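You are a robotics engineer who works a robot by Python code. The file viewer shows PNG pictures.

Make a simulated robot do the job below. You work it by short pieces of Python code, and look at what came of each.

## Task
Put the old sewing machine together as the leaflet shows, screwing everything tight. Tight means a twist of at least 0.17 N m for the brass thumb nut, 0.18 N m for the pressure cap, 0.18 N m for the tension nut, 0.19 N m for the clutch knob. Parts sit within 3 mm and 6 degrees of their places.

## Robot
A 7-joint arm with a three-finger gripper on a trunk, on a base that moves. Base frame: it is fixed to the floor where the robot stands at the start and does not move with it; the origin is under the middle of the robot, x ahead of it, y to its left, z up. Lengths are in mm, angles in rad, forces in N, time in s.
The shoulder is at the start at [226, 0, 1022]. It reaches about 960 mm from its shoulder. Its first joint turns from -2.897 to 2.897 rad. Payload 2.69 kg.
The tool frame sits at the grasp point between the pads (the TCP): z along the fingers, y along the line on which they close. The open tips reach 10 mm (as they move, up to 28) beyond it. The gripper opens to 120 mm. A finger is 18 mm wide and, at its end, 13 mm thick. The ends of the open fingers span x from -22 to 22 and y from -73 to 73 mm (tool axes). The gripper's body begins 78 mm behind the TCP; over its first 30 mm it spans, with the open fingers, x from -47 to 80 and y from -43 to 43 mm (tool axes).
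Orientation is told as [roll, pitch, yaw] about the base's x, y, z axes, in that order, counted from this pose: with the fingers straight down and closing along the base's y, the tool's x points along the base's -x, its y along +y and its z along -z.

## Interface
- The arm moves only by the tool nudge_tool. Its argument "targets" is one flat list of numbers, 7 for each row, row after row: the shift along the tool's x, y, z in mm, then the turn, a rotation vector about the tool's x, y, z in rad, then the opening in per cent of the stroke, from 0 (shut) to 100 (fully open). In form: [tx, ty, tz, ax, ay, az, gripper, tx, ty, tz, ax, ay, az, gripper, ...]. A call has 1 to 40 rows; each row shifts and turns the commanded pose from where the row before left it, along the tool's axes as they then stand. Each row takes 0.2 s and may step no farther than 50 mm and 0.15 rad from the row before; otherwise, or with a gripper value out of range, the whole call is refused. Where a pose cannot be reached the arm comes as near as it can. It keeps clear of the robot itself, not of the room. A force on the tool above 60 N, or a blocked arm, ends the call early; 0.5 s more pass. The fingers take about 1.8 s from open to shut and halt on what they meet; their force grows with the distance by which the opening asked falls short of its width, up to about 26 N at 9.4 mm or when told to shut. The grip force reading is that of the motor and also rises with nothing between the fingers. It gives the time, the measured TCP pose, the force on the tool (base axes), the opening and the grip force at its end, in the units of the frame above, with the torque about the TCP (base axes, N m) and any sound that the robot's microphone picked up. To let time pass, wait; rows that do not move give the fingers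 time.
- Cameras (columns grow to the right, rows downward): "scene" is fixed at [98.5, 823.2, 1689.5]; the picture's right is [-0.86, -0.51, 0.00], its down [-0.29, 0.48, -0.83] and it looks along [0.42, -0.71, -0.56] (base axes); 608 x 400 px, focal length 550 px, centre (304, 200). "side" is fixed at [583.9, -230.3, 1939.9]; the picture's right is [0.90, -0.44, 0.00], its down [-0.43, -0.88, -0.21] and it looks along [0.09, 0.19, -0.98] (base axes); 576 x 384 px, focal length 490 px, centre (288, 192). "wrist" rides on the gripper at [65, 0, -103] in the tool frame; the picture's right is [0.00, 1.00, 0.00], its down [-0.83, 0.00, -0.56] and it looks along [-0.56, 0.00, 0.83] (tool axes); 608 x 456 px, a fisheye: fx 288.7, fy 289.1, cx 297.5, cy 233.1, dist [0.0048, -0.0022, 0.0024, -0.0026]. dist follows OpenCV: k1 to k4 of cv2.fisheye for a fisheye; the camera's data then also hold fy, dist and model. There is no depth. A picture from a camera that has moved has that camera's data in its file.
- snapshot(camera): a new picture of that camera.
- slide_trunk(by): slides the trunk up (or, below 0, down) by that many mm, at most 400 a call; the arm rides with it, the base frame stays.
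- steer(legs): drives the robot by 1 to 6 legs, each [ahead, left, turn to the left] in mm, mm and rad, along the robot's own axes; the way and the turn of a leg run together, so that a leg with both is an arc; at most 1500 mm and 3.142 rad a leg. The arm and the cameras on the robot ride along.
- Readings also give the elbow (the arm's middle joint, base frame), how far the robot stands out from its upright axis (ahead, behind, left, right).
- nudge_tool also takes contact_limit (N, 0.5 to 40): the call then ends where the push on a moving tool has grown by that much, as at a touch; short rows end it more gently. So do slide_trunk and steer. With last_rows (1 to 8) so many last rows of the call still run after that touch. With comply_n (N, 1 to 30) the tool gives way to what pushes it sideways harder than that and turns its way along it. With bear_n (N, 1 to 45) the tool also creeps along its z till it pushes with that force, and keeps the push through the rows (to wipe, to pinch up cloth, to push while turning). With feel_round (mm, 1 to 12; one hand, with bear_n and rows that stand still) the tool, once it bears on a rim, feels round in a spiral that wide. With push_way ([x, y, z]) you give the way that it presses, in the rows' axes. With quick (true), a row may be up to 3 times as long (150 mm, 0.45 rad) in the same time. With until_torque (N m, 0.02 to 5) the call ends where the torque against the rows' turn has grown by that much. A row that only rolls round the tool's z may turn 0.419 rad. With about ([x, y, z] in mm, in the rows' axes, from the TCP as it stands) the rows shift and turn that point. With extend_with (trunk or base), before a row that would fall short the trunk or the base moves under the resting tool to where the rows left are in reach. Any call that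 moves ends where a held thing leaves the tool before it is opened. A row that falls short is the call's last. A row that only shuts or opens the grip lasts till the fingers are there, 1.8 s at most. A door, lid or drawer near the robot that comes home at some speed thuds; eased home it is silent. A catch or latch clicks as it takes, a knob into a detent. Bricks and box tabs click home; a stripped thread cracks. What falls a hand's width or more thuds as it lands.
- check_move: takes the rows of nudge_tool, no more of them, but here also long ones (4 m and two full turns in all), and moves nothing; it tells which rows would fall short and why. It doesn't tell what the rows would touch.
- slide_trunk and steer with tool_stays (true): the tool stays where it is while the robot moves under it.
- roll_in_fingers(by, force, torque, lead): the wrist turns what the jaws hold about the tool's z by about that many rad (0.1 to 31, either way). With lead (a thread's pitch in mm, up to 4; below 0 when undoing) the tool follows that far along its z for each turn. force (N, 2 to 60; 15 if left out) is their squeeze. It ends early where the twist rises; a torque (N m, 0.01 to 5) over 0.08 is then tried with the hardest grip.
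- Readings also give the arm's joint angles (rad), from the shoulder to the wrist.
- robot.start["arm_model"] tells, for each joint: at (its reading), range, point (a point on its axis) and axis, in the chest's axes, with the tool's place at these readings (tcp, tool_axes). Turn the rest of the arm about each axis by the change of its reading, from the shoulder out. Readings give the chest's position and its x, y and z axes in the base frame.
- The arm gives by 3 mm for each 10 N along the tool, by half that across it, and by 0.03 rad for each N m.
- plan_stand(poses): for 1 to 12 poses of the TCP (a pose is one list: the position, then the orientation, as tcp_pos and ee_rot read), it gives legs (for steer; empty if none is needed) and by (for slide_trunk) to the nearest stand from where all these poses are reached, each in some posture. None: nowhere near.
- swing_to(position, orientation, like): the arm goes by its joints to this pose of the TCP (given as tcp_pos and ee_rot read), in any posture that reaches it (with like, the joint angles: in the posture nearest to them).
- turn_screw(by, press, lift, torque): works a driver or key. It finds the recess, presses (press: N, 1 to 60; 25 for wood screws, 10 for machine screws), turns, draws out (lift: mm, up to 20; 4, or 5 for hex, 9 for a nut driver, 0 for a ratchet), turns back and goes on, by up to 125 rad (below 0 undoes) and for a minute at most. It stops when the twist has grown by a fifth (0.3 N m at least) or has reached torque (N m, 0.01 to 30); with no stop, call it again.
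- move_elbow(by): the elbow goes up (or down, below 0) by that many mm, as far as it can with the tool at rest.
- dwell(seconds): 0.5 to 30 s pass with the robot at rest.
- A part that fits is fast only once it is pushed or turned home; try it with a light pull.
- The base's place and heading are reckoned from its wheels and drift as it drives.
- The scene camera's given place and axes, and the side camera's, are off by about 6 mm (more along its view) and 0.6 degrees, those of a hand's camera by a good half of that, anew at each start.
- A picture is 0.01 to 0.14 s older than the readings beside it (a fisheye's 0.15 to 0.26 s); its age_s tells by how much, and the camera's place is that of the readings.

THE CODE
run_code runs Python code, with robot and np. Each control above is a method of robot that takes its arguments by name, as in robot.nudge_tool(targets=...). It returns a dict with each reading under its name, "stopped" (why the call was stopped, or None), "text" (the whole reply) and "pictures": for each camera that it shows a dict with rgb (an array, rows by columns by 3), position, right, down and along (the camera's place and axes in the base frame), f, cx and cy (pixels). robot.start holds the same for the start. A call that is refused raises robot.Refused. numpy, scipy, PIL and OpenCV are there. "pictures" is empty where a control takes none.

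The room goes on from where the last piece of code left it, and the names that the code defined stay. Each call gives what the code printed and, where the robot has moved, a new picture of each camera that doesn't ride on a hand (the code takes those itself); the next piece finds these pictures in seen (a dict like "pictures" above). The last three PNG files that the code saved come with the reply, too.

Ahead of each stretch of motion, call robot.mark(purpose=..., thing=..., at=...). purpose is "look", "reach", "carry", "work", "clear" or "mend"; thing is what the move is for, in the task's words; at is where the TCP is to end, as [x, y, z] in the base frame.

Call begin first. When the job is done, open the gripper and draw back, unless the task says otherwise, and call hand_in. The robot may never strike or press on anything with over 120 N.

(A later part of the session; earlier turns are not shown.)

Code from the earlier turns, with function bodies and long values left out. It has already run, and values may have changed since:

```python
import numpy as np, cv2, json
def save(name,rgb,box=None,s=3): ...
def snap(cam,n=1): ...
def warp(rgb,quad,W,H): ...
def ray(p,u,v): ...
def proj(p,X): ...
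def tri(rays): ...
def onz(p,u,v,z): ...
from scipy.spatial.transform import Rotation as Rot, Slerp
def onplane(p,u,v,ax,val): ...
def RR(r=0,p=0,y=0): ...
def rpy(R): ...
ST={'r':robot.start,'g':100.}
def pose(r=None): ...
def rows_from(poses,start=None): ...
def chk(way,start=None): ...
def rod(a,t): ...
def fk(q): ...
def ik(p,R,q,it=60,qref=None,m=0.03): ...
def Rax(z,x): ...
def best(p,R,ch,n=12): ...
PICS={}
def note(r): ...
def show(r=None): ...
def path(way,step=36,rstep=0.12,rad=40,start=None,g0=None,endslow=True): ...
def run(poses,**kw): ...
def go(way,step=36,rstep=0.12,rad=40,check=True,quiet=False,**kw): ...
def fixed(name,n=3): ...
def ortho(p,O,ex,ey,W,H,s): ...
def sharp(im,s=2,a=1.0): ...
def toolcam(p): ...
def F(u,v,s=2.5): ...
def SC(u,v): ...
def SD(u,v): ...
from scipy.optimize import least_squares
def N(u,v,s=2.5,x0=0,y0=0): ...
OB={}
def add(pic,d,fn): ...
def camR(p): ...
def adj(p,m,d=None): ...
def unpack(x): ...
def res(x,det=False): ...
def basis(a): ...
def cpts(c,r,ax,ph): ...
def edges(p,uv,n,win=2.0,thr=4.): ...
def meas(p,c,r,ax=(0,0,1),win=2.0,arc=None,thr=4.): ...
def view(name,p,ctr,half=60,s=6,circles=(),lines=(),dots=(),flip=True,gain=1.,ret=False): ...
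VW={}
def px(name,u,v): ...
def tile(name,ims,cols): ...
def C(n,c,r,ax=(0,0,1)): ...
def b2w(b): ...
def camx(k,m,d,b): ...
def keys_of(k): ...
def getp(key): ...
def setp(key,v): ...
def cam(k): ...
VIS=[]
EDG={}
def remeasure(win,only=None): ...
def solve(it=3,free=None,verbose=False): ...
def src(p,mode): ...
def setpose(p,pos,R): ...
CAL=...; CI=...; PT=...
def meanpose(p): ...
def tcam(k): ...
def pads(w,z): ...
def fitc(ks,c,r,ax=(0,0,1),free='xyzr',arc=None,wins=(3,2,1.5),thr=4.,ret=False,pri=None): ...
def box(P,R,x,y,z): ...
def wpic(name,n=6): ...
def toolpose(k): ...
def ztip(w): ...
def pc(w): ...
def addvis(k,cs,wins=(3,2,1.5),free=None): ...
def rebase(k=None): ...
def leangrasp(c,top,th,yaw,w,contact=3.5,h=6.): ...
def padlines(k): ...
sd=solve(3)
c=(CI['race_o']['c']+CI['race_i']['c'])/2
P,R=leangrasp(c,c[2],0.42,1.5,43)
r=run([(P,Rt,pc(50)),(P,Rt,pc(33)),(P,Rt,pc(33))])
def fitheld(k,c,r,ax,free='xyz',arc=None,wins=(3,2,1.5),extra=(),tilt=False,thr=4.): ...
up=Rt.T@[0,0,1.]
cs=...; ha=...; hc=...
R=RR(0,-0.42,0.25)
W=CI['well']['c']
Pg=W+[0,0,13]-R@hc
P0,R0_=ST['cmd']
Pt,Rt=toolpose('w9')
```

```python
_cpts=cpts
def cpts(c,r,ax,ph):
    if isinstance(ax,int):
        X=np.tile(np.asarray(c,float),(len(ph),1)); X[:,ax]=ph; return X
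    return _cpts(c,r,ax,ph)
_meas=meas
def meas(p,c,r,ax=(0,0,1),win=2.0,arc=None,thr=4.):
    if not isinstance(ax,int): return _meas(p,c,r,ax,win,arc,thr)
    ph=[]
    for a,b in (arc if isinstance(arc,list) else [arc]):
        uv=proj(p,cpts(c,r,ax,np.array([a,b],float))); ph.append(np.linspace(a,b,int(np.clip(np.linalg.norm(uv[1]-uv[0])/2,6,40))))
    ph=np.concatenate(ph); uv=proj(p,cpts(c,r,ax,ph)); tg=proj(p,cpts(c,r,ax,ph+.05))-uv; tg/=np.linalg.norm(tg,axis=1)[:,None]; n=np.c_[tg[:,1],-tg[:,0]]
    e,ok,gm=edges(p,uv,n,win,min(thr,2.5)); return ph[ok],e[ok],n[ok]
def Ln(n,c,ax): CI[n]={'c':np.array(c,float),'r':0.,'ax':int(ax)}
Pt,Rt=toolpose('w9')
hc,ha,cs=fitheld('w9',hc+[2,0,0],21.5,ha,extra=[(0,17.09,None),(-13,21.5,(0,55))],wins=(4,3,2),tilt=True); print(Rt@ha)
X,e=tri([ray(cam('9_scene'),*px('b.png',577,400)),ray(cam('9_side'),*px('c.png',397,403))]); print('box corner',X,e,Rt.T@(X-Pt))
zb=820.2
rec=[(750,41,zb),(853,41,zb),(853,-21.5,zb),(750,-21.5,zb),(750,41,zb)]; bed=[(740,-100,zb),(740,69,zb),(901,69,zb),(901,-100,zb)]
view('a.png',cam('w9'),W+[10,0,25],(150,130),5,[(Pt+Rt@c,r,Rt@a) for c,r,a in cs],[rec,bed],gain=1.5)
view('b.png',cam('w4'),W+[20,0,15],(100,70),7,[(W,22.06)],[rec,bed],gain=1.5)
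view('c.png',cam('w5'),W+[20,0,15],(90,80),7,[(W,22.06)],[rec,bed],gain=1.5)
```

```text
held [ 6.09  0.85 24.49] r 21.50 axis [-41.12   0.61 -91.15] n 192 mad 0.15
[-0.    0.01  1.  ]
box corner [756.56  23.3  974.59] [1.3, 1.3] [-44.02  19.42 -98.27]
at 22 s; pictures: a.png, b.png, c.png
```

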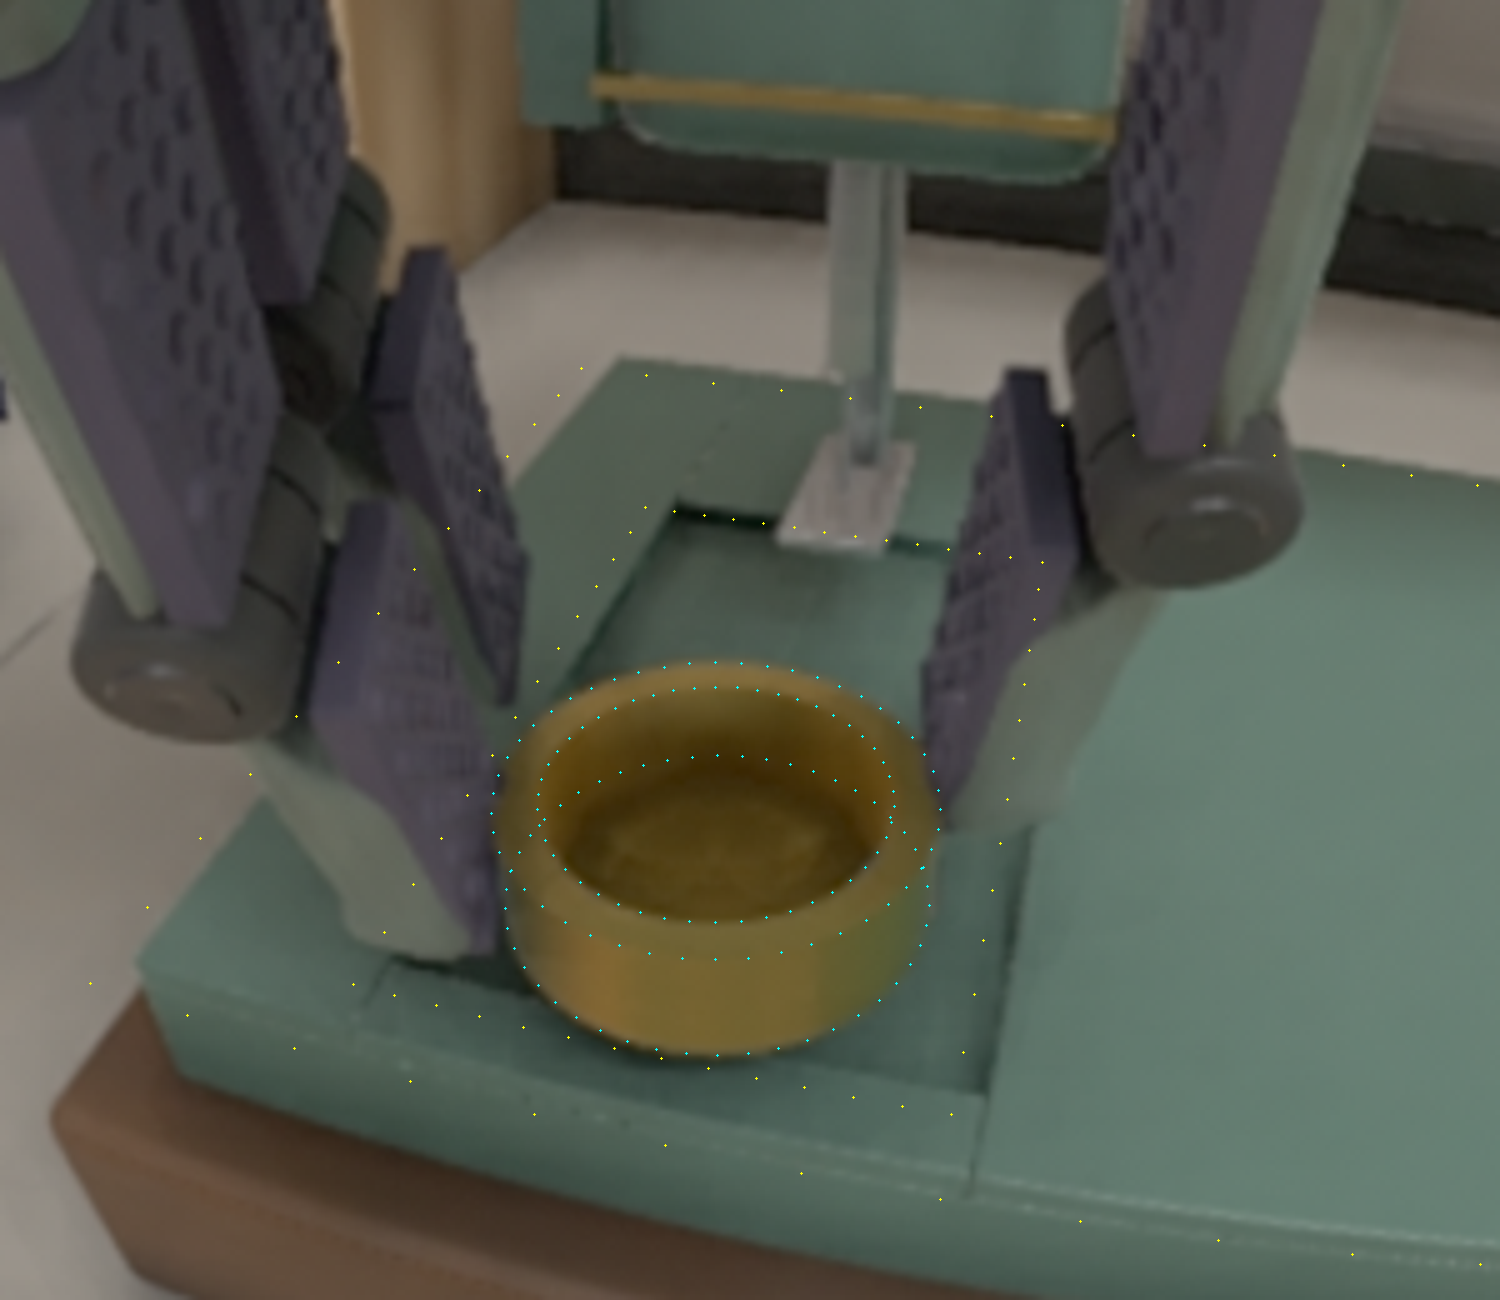

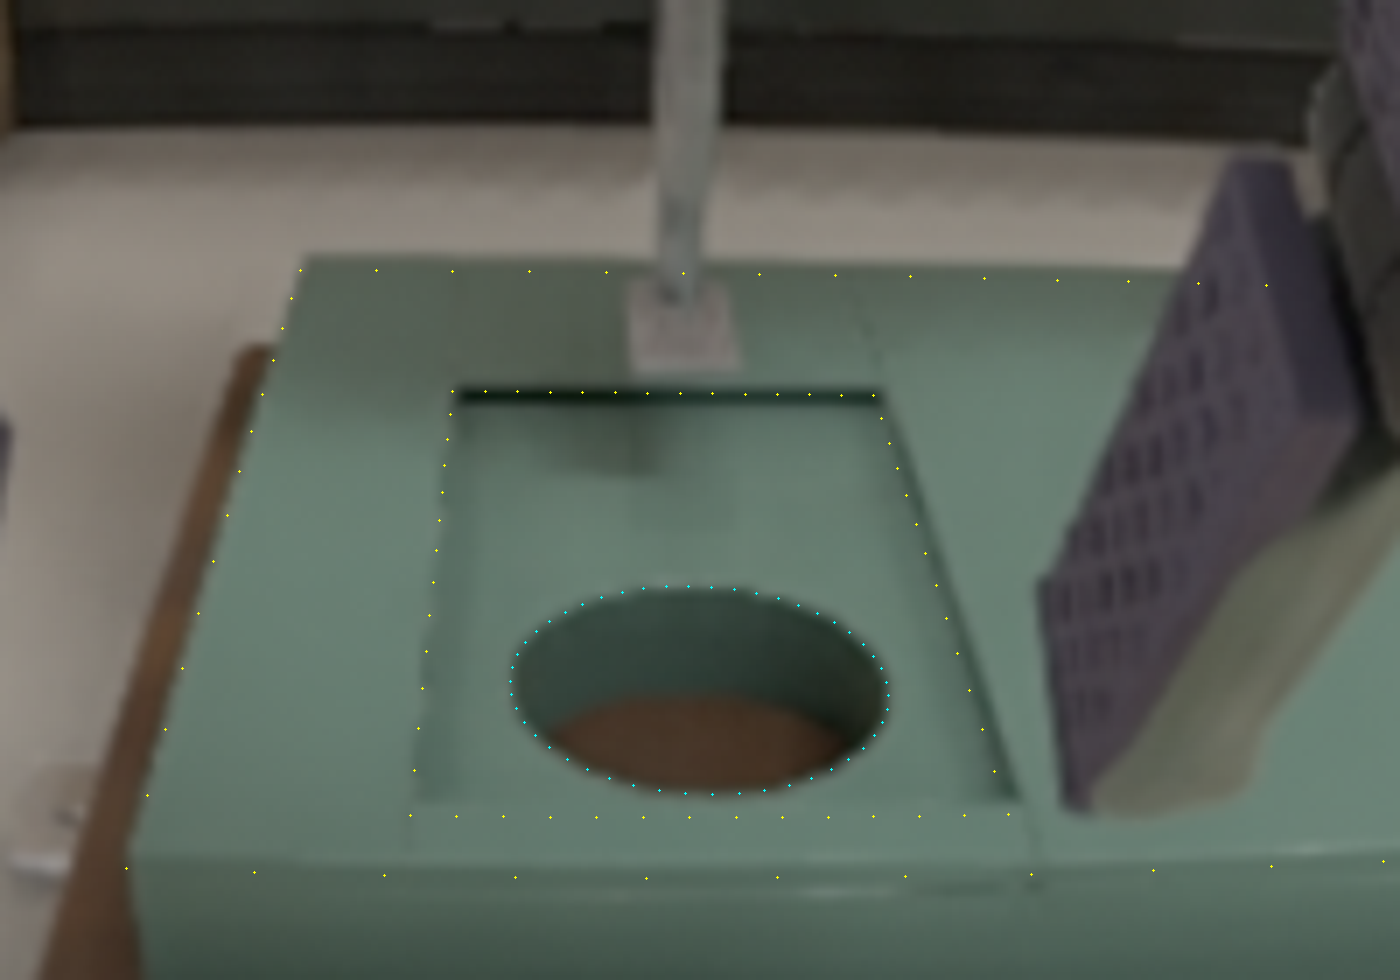

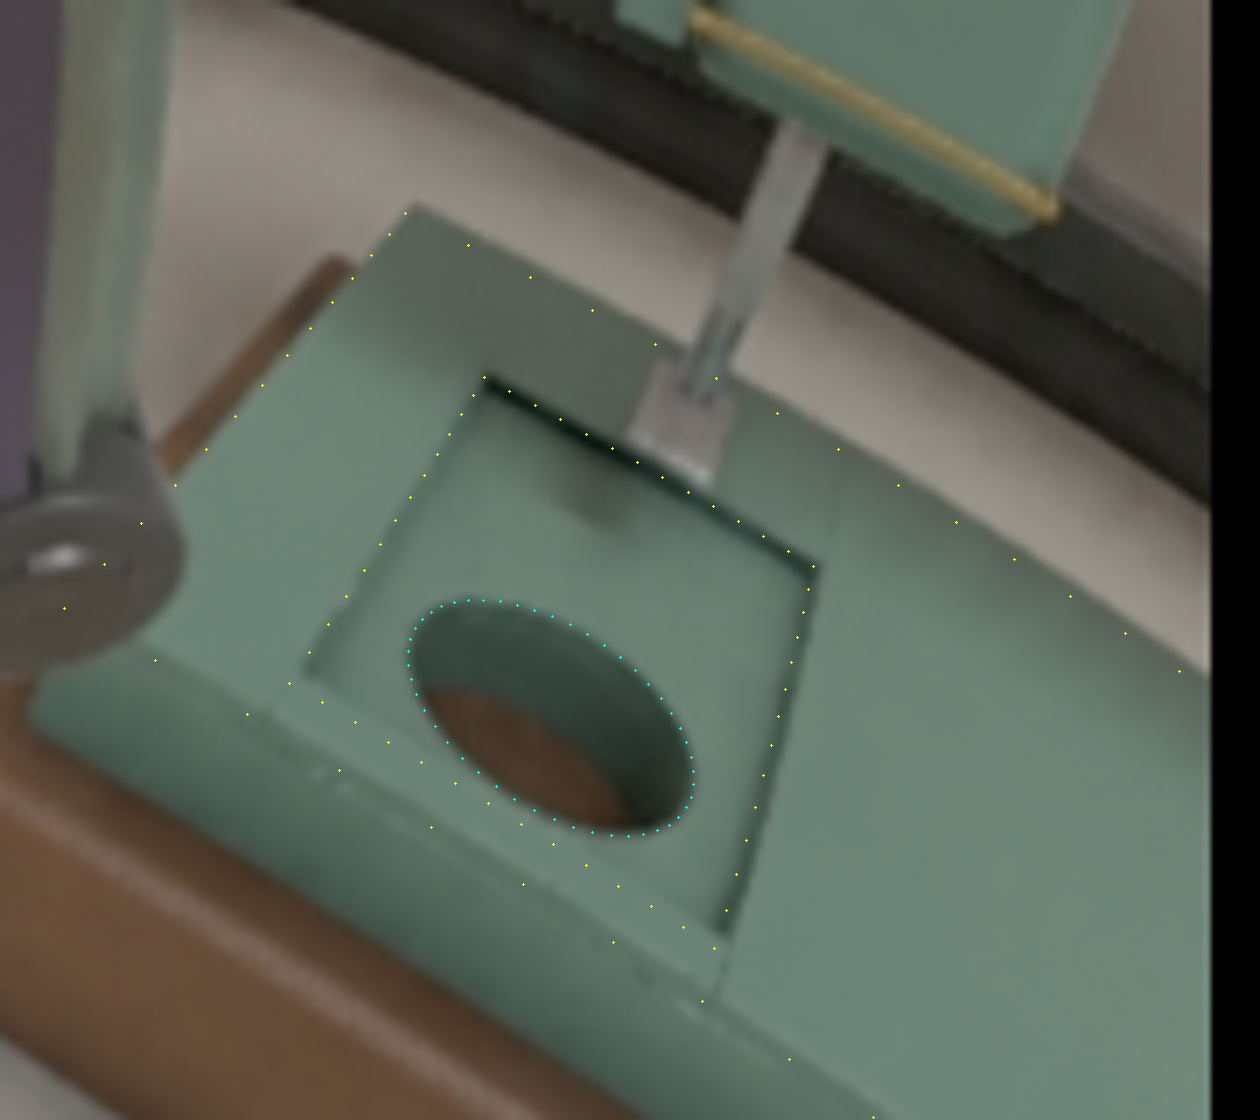

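```python
add('w9',{'bedbl':(620,355),'recbl':(677,499),'recfr':(988,1097),'recfl':(391,957),'goldl':(592,85),'footl':(776,540),'footr':(884,549)},lambda u,v:px('a.png',u,v))
add('w4',{'bedbl':(304,255),'recbl':(456,387),'recbr':(883,389),'recfr':(1024,803),'recfl':(416,801),'footl':(631,367),'footr':(742,367)},lambda u,v:px('b.png',u,v))
add('w5',{'bedbl':(411,202),'recbl':(484,373),'recbr':(820,566),'recfr':(729,939),'recfl':(303,668),'footr':(712,478),'goldl':(691,12),'goldr':(1058,212)},lambda u,v:px('c.png',u,v))
for n in ('recfl','footl','footr','recbl','recbr'): PT[n]=tri([ray(cam(k),*uv) for k,uv in OB[n].items()])[0]
PT['recbl']=np.array([853.,41,820]);PT['recbr']=np.array([853.,-22,820])
for nm,dp in (('loose',[3,3,3,8,8,8]),):
    DPRI=np.array(dp,float); sd=solve(6,lambda a:a==('d','w9') or a[0]=='p'); print(CAL['d']['w9'],sd[('d','w9')])
for n in ('recfl','recfr','recbl','recbr','bedbl','footl','footr','goldl','goldr'): print(n,PT[n],sd[('p',n)])
for m in ('given','tcp','fk'): a=src(PICS['w9'],m); print(m,a[0]-PICS['w9']['position'],Rot.from_matrix(a[1]@camR(PICS['w9']).T).as_rotvec()*1000)
print(toolpose('w9')[0],ST['cmd'][0],pose()[0])
print(snap('wrist')['position']-PICS['w9']['given'][0])
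```

```text
[-3.04  0.65  3.52 -3.61  5.84 18.12] [0.81 0.81 0.7  5.19 3.87 4.15]
recfl [749.67  40.38 823.22] [1.19 0.28 0.97]
recfr [750.45 -22.81 821.59] [1.28 0.41 1.  ]
recbl [853.65  41.07 821.  ] [2.65 0.47 1.34]
recbr [844.83 -21.33 824.92] [14.45  2.42  6.66]
bedbl [902.75  68.52 822.29] [1.4  0.4  0.66]
footl [817.63  16.23 839.55] [2.12 0.34 1.16]
footr [818.71   2.16 839.8 ] [2.12 0.26 1.06]
goldl [790.89  29.04 904.26] [1.24 0.25 0.37]
goldr [794.09 -20.91 903.47] [1.58 0.47 0.44]
given [0.16 0.86 1.1 ] [ 0.64 -0.29  1.61]
tcp [-0.05 -0.29 -0.37] [-0.21  0.1  -0.54]
fk [ 0.99 -1.23  1.25] [-1.34  0.26  0.91]
[757.64   6.31 869.84] [762.28   7.29 866.16] [761.5   3.8 866.6]
[0. 0. 0.]
at 22 s; pictures: none, as the robot has not moved
```

```python
DPRI=np.array([.5,.5,.5,3.5,3.5,3.5])
print(PICS['w9']['age_s'])
r=note(robot.dwell(seconds=0.5)); show(r)
wpic('w10'); print(PICS['w10']['age_s'],np.abs(PICS['w10']['rgb']-PICS['w9']['rgb']).mean())
hc,ha,cs=fitheld('w10',hc,21.5,ha,extra=[(0,17.09,None),(-13,21.5,(0,55))],wins=(4,3,2),tilt=True)
Pt,Rt=toolpose('w10')
view('a.png',cam('w10'),W+[10,0,25],(150,130),5,[(Pt+Rt@c,r,Rt@a) for c,r,a in cs],[rec,bed],gain=1.5)
```

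```text
0.237
t 22.8 tcp [761.2, 4.2, 866.9] rot [-0.006, -0.423, 0.247] F [0.3, 0.5, -0.5] T [-0.01, 0.03, -0.02] w 40.5 gf 18.7 stop None
   q [-0.974, 1.754, 1.527, 2.009, 1.796, 1.414, 1.819] elb [453.9, 272.3, 1088.2] chest [125.9, -0.4, 1022.6]
    ['mean force: [0.14, 0.22, -0.68]']
0.246 5.4957824
  held [ 6.1   0.84 24.5 ] r 21.50 axis [-41.13   0.78 -91.15] n 189 mad 0.17
at 23 s; pictures: scene, side, a.png
```

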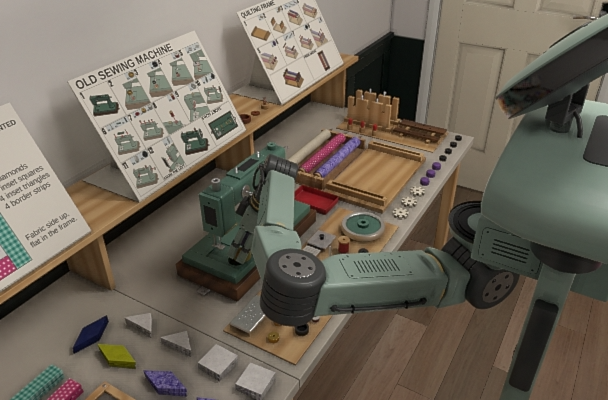

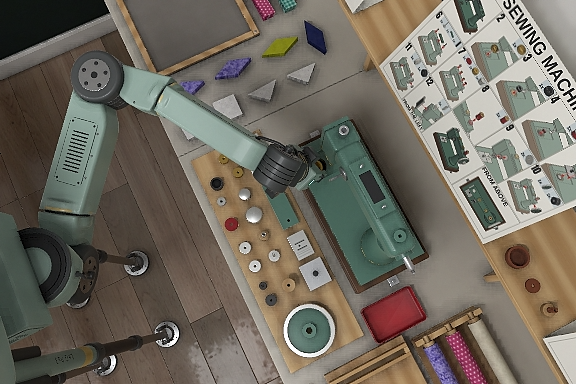

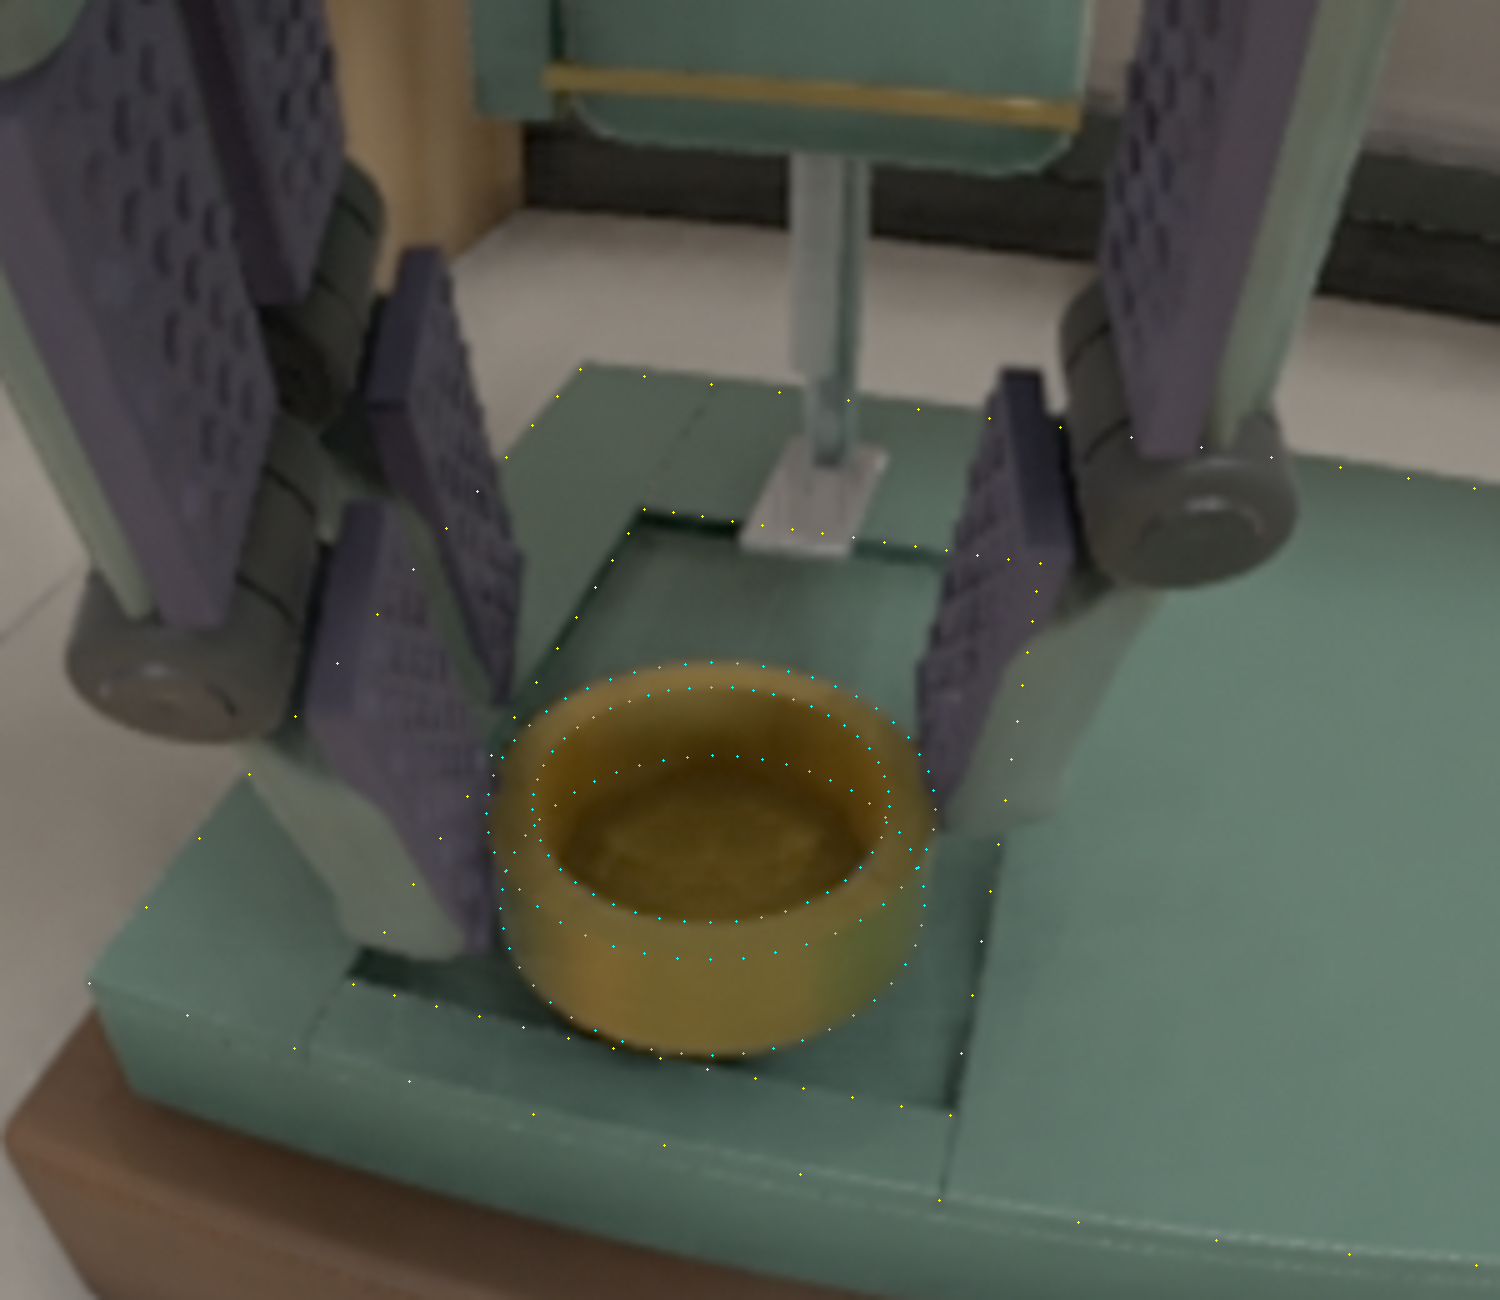

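```python
import inspect
LOOSE={k:np.array([3,3,3,10,10,10.]) for k in ('w1','w2','w3','w4','w5','w6','w9')}; LOOSE['w7']=np.array([1.5,1.5,2.5,5,5,5.])
def prior(a):
    if isinstance(a,str): return {'m':[3,3,3,6,6,6],'scene':[7,7,7,10,10,10],'side':[7,7,7,10,10,10]}[a]
    if a[0]=='d': return LOOSE.get(a[1],DPRI)
    if a[0]=='b': return [15,15,20]
DPRI=np.array([.45,.45,.45,1.5,1.5,1.5])
def solve(it=3,free=None,verbose=False):
    blocks=[(k,('c',c),EDG[(k,c)]) for k,c,_ in VIS if len(EDG.get((k,c),[[]])[0])>4]+[(k,('p',n),uv) for n in PT if n in OB and len(OB[n])>1 for k,uv in OB[n].items()]
    if free: blocks=[b for b in blocks if any(free(a) for a in keys_of(b[0])+[b[1]])]
    keys=[]
    for b in blocks:
        for a in keys_of(b[0])+[b[1]]:
            if a not in keys and a!=('b',0) and (free is None or free(a)): keys.append(a)
    idx={};n=0
    for a in keys: m=len(getp(a)); idx[a]=slice(n,n+m); n+=m
    for _ in range(it):
        H=np.eye(n)*2e-3; g=np.zeros(n); stats=[]; cc={}
        for k,f,o in blocks:
            ck=keys_of(k)
            if k not in cc:
                v=[getp(a) for a in ck]; base=camx(k,*(v+[None,None])[:3]); var={}
                for i,a in enumerate(ck):
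                    if a in idx:
                        var[a]=[]
                        for j in range(len(v[i])):
                            w=[z.copy() for z in v]; w[i][j]+=.01; var[a].append(camx(k,*(w+[None,None])[:3]))
                cc[k]=(base,var)
            base,var=cc[k]; fv=getp(f)
            if f[0]=='c':
                ph,e,nn=o; ax=CI[f[1]]['ax']; fn=lambda q,z:((proj(q,cpts(z[:3],z[3],ax,ph))-e)*nn).sum(1); sg=.25*max(1,np.sqrt(len(ph)/(5 if isinstance(ax,int) else 10)))
            else: fn=lambda q,z:proj(q,z)-o; sg=.45
            r=fn(base,fv); cols=[];Js=[]
            for a,qs in var.items(): cols+=list(range(n))[idx[a]]; Js+=[(fn(q,fv)-r)/.01 for q in qs]
            if f in idx: cols+=list(range(n))[idx[f]]; Js+=[(fn(base,fv+.01*ee)-r)/.01 for ee in np.eye(len(fv))]
            stats.append((k,f[1],len(r),float(np.median(np.abs(r)))))
            if not cols: continue
            Jn=np.array(Js).T; w=1/(1+(r/(.45 if f[0]=='c' else .9))**2)/sg**2
            H[np.ix_(cols,cols)]+=Jn.T@(Jn*w[:,None]); g[cols]+=Jn.T@(w*r)
        for a in keys:
            pr=prior(a)
            if pr is not None:
                w=1/np.array(pr,float)**2; H[idx[a],idx[a]]+=np.diag(w); g[idx[a]]+=w*getp(a)
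        dx=-np.linalg.solve(H,g)
        for a in keys: setp(a,getp(a)+dx[idx[a]])
    sd=np.sqrt(np.diag(np.linalg.inv(H)))
    if verbose: print([(s[0],s[1],s[2],round(s[3],2)) for s in stats if s[3]>(.45 if s[2]>2 else .8)])
    return {a:sd[idx[a]] for a in keys}
add('w10',{'bedbl':(583,361),'recbl':(641,511),'recfr':(955,1109),'recfl':(345,975),'goldl':(543,76),'goldr':(1081,116),'footl':(740,546),'footr':(850,554),'bedc':(87,980)},lambda u,v:px('a.png',u,v))
OB['bedc']['w9']=np.array(VW and (0,0)); del OB['bedc']['w9']
sd=solve(8,verbose=True); print(CAL['m'],sd['m'])
for k,v in CAL['d'].items(): print(k,v)
print(CI['well'],sd[('c','well')]); print({n:PT[n] for n in ('recfl','recfr','recbl','recbr','bedbl','bedc','footl','goldl')})
```

```text
[('w4', 'slideknob', 2, 0.84)]
[-2.1   0.07  2.51 -0.97  8.63 -2.32] [1.08 1.67 1.44 2.18 2.32 2.4 ]
w0 [-0.05  0.04  0.01  0.27 -0.16 -0.33]
w1 [ 1.19 -0.46  0.23 -1.62  5.36  1.1 ]
w2 [ 1.84  0.69 -2.62 -5.52  0.32  1.47]
w3 [ 0.36 -0.2  -0.95 -3.97  2.38  2.77]
w4 [-0.33  0.87  1.06  1.27  1.77  1.26]
w5 [-0.1   0.96 -1.2  -0.25 -0.99  1.87]
w6 [ -0.33   0.01  -0.27  -0.29   1.37 -12.08]
w7 [ 0.01  0.83 -0.56 -1.34  2.26  1.27]
w8 [0. 0. 0. 0. 0. 0.]
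w9 [-3.01  1.35  3.2  -3.73  9.05 16.76]
w10 [ 0.06 -0.17  0.   -0.09 -0.5   0.3 ]
{'c': array([780.76,  10.02, 815.68]), 'r': 22.09065183163279, 'ax': array([0., 0., 1.])} [1.32 1.18 2.05 0.1 ]
{'recfl': array([750.09,  41.39, 821.78]), 'recfr': array([751.03, -21.87, 820.21]), 'recbl': array([854.02,  41.97, 819.3 ]), 'recbr': array([849.11, -21.04, 821.59]), 'bedbl': array([904.  ,  69.67, 820.32]), 'bedc': array([740.52,  69.2 , 820.2 ]), 'footl': array([819.23,  17.2 , 837.1 ]), 'goldl': array([791.77,  29.98, 902.98])}
at 23 s; pictures: none, as the robot has not moved
```

```python
TIES=[]
src_solve=None
_prior=prior
def solve(it=3,free=None,verbose=False):
    blocks=[(k,('c',c),EDG[(k,c)]) for k,c,_ in VIS if len(EDG.get((k,c),[[]])[0])>4]+[(k,('p',n),uv) for n in PT if n in OB and len(OB[n])>1 for k,uv in OB[n].items()]
    if free: blocks=[b for b in blocks if any(free(a) for a in keys_of(b[0])+[b[1]])]
    keys=[]
    for b in blocks:
        for a in keys_of(b[0])+[b[1]]:
            if a not in keys and a!=('b',0) and (free is None or free(a)): keys.append(a)
    idx={};n=0
    for a in keys: m=len(getp(a)); idx[a]=slice(n,n+m); n+=m
    for _ in range(it):
        H=np.eye(n)*2e-3; g=np.zeros(n); stats=[]; cc={}
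        for k,f,o in blocks:
            ck=keys_of(k)
            if k not in cc:
                v=[getp(a) for a in ck]; base=camx(k,*(v+[None,None])[:3]); var={}
                for i,a in enumerate(ck):
                    if a in idx:
                        var[a]=[]
                        for j in range(len(v[i])):
                            w=[z.copy() for z in v]; w[i][j]+=.01; var[a].append(camx(k,*(w+[None,None])[:3]))
                cc[k]=(base,var)
            base,var=cc[k]; fv=getp(f)
            if f[0]=='c':
                ph,e,nn=o; ax=CI[f[1]]['ax']; fn=lambda q,z:((proj(q,cpts(z[:3],z[3],ax,ph))-e)*nn).sum(1); sg=.25*max(1,np.sqrt(len(ph)/(5 if isinstance(ax,int) else 10)))
            else: fn=lambda q,z:proj(q,z)-o; sg=.45
            r=fn(base,fv); cols=[];Js=[]
            for a,qs in var.items(): cols+=list(range(n))[idx[a]]; Js+=[(fn(q,fv)-r)/.01 for q in qs]
            if f in idx: cols+=list(range(n))[idx[f]]; Js+=[(fn(base,fv+.01*ee)-r)/.01 for ee in np.eye(len(fv))]
            stats.append((k,f[1],len(r),float(np.median(np.abs(r)))))
            if not cols: continue
            Jn=np.array(Js).T; w=1/(1+(r/(.45 if f[0]=='c' else .9))**2)/sg**2
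            H[np.ix_(cols,cols)]+=Jn.T@(Jn*w[:,None]); g[cols]+=Jn.T@(w*r)
        for a in keys:
            pr=prior(a)
            if pr is not None:
                w=1/np.array(pr,float)**2; H[idx[a],idx[a]]+=np.diag(w); g[idx[a]]+=w*getp(a)
        for terms,val,sg in TIES:   # sum(coef*param)=val
            r=sum(co*getp(a)[j] for a,j,co in terms)-val; J=np.zeros(n)
            for a,j,co in terms:
                if a in idx: J[idx[a].start+j]+=co
            nz=np.nonzero(J)[0]; H[np.ix_(nz,nz)]+=np.outer(J[nz],J[nz])/sg**2; g+=J*r/sg**2
        dx=-np.linalg.solve(H,g)
        for a in keys: setp(a,getp(a)+dx[idx[a]])
    sd=np.sqrt(np.diag(np.linalg.inv(H)))
    if verbose: print([(s[0],s[1],s[2],round(s[3],2)) for s in stats if s[3]>(.45 if s[2]>2 else .8)])
    return {a:sd[idx[a]] for a in keys}
def K(n): return ('c',n) if n in CI else ('p',n)
def tie(a,b,js,off=0.,sg=.1):
    for j in js: TIES.append(([(K(a),j,1),(K(b),j,-1)],off,sg))
Ln('Lback',(904,0,820.3),1); Ln('Lleft',(0,69.5,820.3),0); Ln('Lrecb',(853.5,0,820.3),1); Ln('Lrecb2',(853.5,0,817),1); Ln('Lrecr',(0,-21.8,820.3),0); Ln('Lrecf',(751,0,820.3),1); Ln('Lrecl',(0,41.5,820.3),0)
for n in ('recfl','recfr','recbl','recbr','bedbl','bedc','bedc2','Lleft','Lrecb','Lrecr','Lrecf','Lrecl'): tie(n,'Lback',[2])
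tie('Lrecb2','Lrecb',[0]); tie('Lrecb2','well',[2],0,.4)
for a,b,j in (('recfl','Lrecf',0),('recfr','Lrecf',0),('recbl','Lrecb',0),('recbr','Lrecb',0),('recfl','Lrecl',1),('recbl','Lrecl',1),('recfr','Lrecr',1),('recbr','Lrecr',1),('bedbl','Lback',0),('bedbl','Lleft',1),('bedc','Lleft',1)): tie(a,b,[j],0,.3)
for a,b in (('race_o','race_i'),('case_o','case_i'),('nutA_o','nutA_h'),('nutB_o','nutB_h'),('nutA','nutA_h'),('nutB','nutB_h'),('bob_h','bob_o'),('bobbin','bob_o'),('hub_o','hub_h'),('wheel','hub_h'),('spool_o','spool_h'),('spool','spool_h'),('coverh1','cov1'),('coverh2','cov2')): tie(a,b,[0,1,2],0,.15)
tie('nutA_o','nutB_o',[2]); tie('cov1','cov2',[2]); tie('disc1','disc2',[2])
for n in ('felt','disc1','disc2','tspr'): TIES.extend([([(('c',n),j,1),(('p',n),j,-1)],0,.15) for j in range(3)])
CI['spool_o']['c']=PT['spool'].copy();CI['spool_o']['r']=15;CI['bob_h']['c']=CI['bob_o']['c'].copy();CI['hub_o']['c']=CI['hub_h']['c'].copy();CI['hub_o']['r']=16;CI['tspr']['c']=PT['tspr'].copy();CI['tspr']['r']=9.5
sd=solve(4)
VIS+=[('w4','Lback',[(25,65),(-70,-5)]),('w4','Lleft',(760,890)),('w4','Lrecb',(-19,38)),('w4','Lrecb2',(-19,38)),('w4','Lrecr',(757,845)),('w4','Lrecf',(-20,-10)),
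 ('w5','Lback',[(30,65),(-100,-5)]),('w5','Lleft',(790,895)),('w5','Lrecb',[(26,39),(-19,-4)]),('w5','Lrecb2',[(26,39),(-19,-4)]),('w5','Lrecr',(757,845)),
 ('w10','Lback',[(12,66),(-48,-12)]),('w10','Lleft',[(865,900),(743,770)]),('w10','Lrecb',(22,39)),('w10','Lrecb2',(22,39)),('w10','Lrecr',(753,780)),('w10','Lrecl',(812,850)),('w10','Lrecf',[(26,39),(-20,-6)]),
 ('0_scene','Lleft',(745,900)),('0_side','Lleft',(745,810)),('0_scene','Lback',(0,65))]
for win in (2,1.5): remeasure(win); sd=solve(4,verbose=win<2)
print(CAL['m'],sd['m'])
for k,v in CAL['d'].items(): print(k,v)
for n in ('well','Lback','Lleft','Lrecb','Lrecb2','Lrecr','Lrecl','Lrecf','race_o','case_o'): print(n,CI[n]['c'],CI[n]['r'])
print(PT['footl'],PT['goldl'],PT['goldr'],PT['bedc'])
```

```text
[('w4', 'slideknob', 2, 0.96), ('w5', 'recfl', 2, 0.87)]
[-1.97  0.27  2.42 -1.06  9.12 -3.54] [1.03 1.57 1.34 1.6  1.84 1.72]
w0 [-0.01  0.05  0.06  0.37 -0.46 -0.42]
w1 [ 0.41  0.13  0.3  -2.94  4.92 -1.1 ]
w2 [ 2.07  0.86 -2.96 -5.85  0.38  1.63]
w3 [ 0.63  0.31 -1.44 -4.32  3.19  3.14]
w4 [-0.99  1.46  0.32 -0.53 -0.56  0.48]
w5 [-0.59  1.06 -1.62 -0.01 -1.6   1.36]
w6 [ -0.72   0.18  -0.73  -0.26   1.09 -12.73]
w7 [-0.27  1.03 -0.98 -1.66  2.33  1.07]
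w8 [0. 0. 0. 0. 0. 0.]
w9 [-3.23  1.18  2.97 -3.58  7.73 17.12]
w10 [ 0.09 -0.26  0.04 -0.28 -0.18  0.49]
well [780.39  10.43 815.73] 22.107023166756033
Lback [906.64   0.   819.39] 0.0
Lleft [  0.    70.73 819.39] 0.0
Lrecb [854.23   0.   819.38] 0.0
Lrecb2 [854.23   0.   815.98] 0.0
Lrecr [  0.   -22.05 819.43] 0.0
Lrecl [  0.    42.81 819.42] 0.0
Lrecf [751.54   0.   819.35] 0.0
race_o [534.32 152.36 778.58] 21.496910584771072
case_o [547.45  89.92 778.16] 15.78939833506591
[820.25  17.62 836.62] [792.37  30.45 902.91] [795.55 -19.92 902.31] [741.04  70.25 819.37]
at 23 s; pictures: none, as the robot has not moved
```

```python
def look(name,n=6):
    note(robot.dwell(seconds=0.5)); wpic(name,n); return name
def heldlines(k,cs):
    Pt,Rt=toolpose(k); return [(Pt+Rt@c,r,Rt@a) for c,r,a in cs]
def rects():
    zb=CI['Lback']['c'][2]; x0,x1,y0,y1=CI['Lrecf']['c'][0],CI['Lrecb']['c'][0],CI['Lrecr']['c'][1],CI['Lrecl']['c'][1]; yl=CI['Lleft']['c'][1]; xb=CI['Lback']['c'][0]
    return [[(x0,y1,zb),(x1,y1,zb),(x1,y0,zb),(x0,y0,zb),(x0,y1,zb)],[(741,-100,zb),(741,yl,zb),(xb,yl,zb),(xb,-100,zb)]]
hc,ha,cs=fitheld('w10',hc,21.5,ha,extra=[(0,17.09,None),(-13,21.5,(0,55))],tilt=True)
W=CI['well']['c']; rebase('w10'); Pt,Rt=ST['cmd']
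Pg=W+[0,0,5]-Rt@(hc-13*ha)
go([(Pg+[-3,0,4],Rt,pc(33)),(Pg,Rt,pc(33))],step=12,rad=6)
look('w11'); print(toolpose('w11')[0]-Pg)
hc,ha,cs=fitheld('w11',hc,21.5,ha,extra=[(0,17.09,None),(-13,21.5,(0,55))],tilt=True)
view('a.png',cam('w11'),W+[0,0,15],(125,110),6,[(W,22.1)]+heldlines('w11',cs),rects(),gain=1.6)
```

```text
held [ 5.62  1.14 25.01] r 21.50 axis [-41.21   0.83 -91.11] n 181 mad 0.16
t 23.6 tcp [776.4, 9.2, 859.4] rot [-0.005, -0.423, 0.249] F [-0.1, -0.3, -1.7] T [0.0, 0.02, 0.01] w 40.5 gf 19.0 stop None
   q [-0.962, 1.74, 1.55, 1.965, 1.812, 1.395, 1.848] elb [457.4, 266.9, 1081.4] chest [126.0, -0.4, 1022.6]
    ["joints allow a turn about the tool's z of: [1.047, -5.061]"]
   err [0.79 0.82 0.56] [0.67 0.62 1.26]
[0.2  1.33 0.47]
  held [ 5.75  1.08 24.66] r 21.50 axis [-41.47   0.7  -90.99] n 195 mad 0.14
at 24 s; pictures: scene, side, a.png
```

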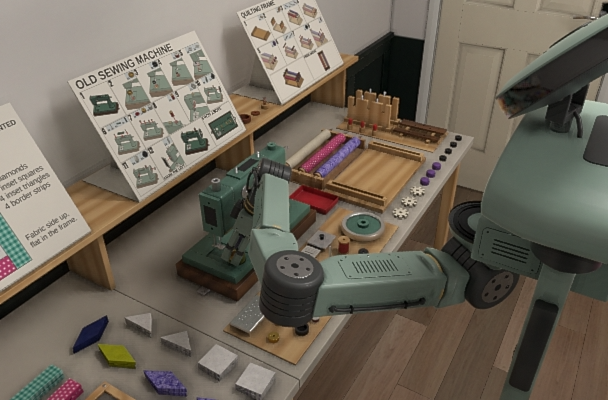

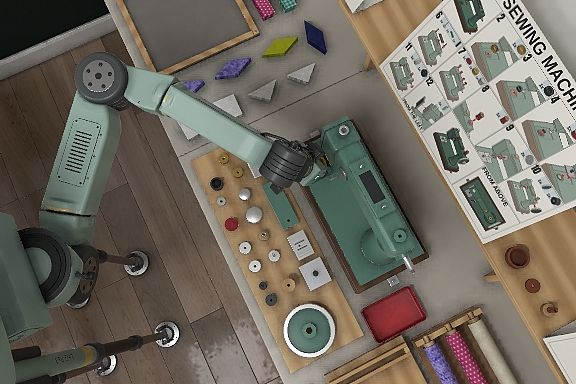

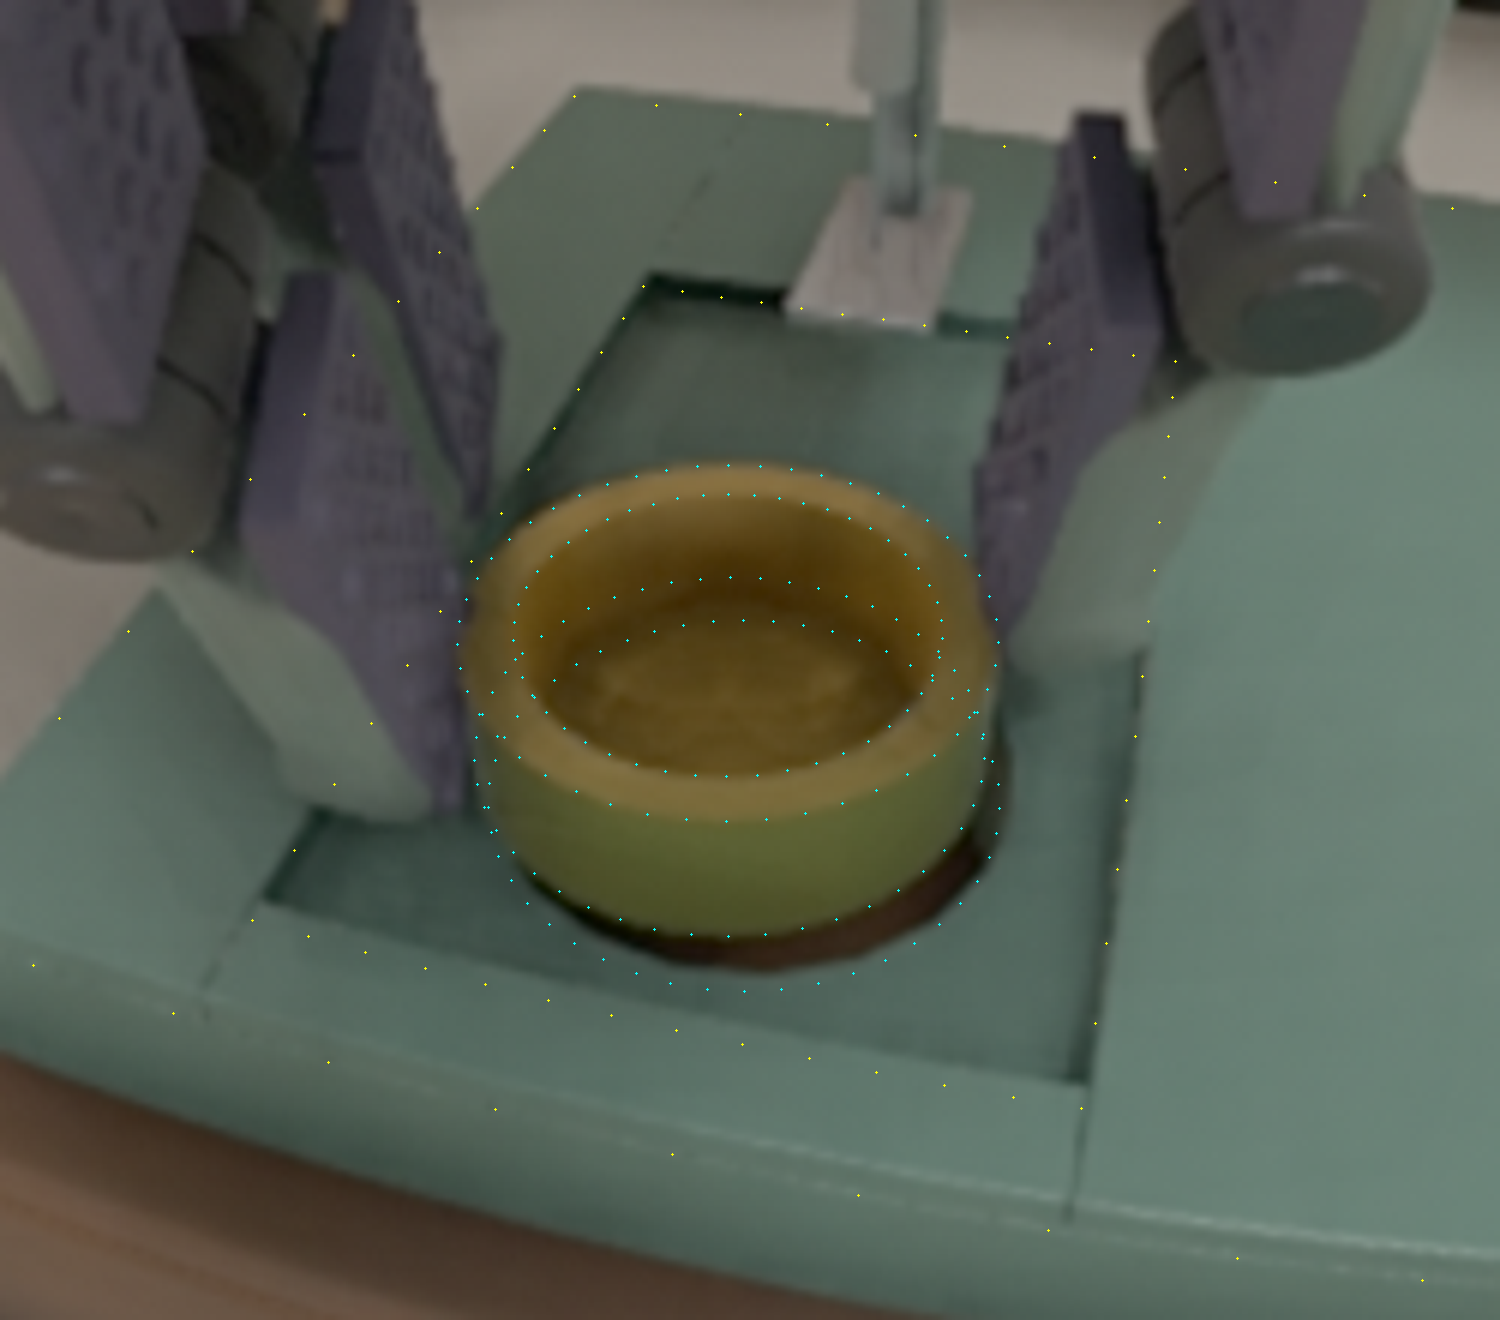

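```python
DPRI=np.array([.8,.8,.8,2,2,2])
add('w11',{'bedbl':(578,85),'recbl':(650,272),'recfr':(1089,1083),'recfl':(262,899),'footl':(781,314),'footr':(931,324)},lambda u,v:px('a.png',u,v))
solve(6,lambda a:a==('d','w11')); print(CAL['d']['w11'])
addvis('w11',[('well',(15,55)),('Lback',[(16,66),(-25,-5)]),('Lleft',[(865,900),(752,780)]),('Lrecb',(26,39)),('Lrecb2',(26,39)),('Lrecr',(753,785)),('Lrecl',[(815,850),(753,760)]),('Lrecf',(-20,40))],wins=(2.5,1.5))
remeasure(1.5); sd=solve(4,verbose=True); print(CAL['m'],CAL['d']['w10'],CAL['d']['w11'])
W=CI['well']['c']; print(W,CI['well']['r'],CI['Lback']['c'])
hc,ha,cs=fitheld('w11',hc,21.5,ha,extra=[(0,17.09,None),(-13,21.5,(0,55))],tilt=True)
Pt,Rt=toolpose('w11'); b=Pt+Rt@(hc-13*ha); print('bottom-well',b-W,'axis',Rt@ha*100)
view('a.png',cam('w11'),W+[0,0,15],(125,110),6,[(W,22.1)]+heldlines('w11',cs),rects(),gain=1.6)
```

```text
[-0.94  0.27 -1.36  0.78  1.71 -0.48]
w11 d [-0.45  0.32 -1.61 -0.21  1.49  0.81] [('well', 28, 0.25), ('Lback', 27, 0.16), ('Lleft', 32, 0.15), ('Lrecb', 8, 0.11), ('Lrecb2', 8, 0.16), ('Lrecr', 25, 0.11), ('Lrecl', 22, 0.1), ('Lrecf', 40, 0.09)]
[('w4', 'slideknob', 2, 0.98), ('w5', 'recfl', 2, 0.81)]
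[-1.84  0.31  1.88 -1.27  9.08 -3.48] [ 0.38 -0.54  0.68 -0.41 -0.81  0.51] [-0.28 -0.02 -0.93  0.06  0.83  0.52]
[780.15   9.96 816.9 ] 22.149946909115915 [906.26   0.   820.66]
  held [ 5.99  1.21 24.18] r 21.50 axis [-41.45   0.7  -91.  ] n 195 mad 0.14
bottom-well [-0.66  1.81  3.89] axis [ 0.18  1.14 99.99]
at 24 s; pictures: a.png
```

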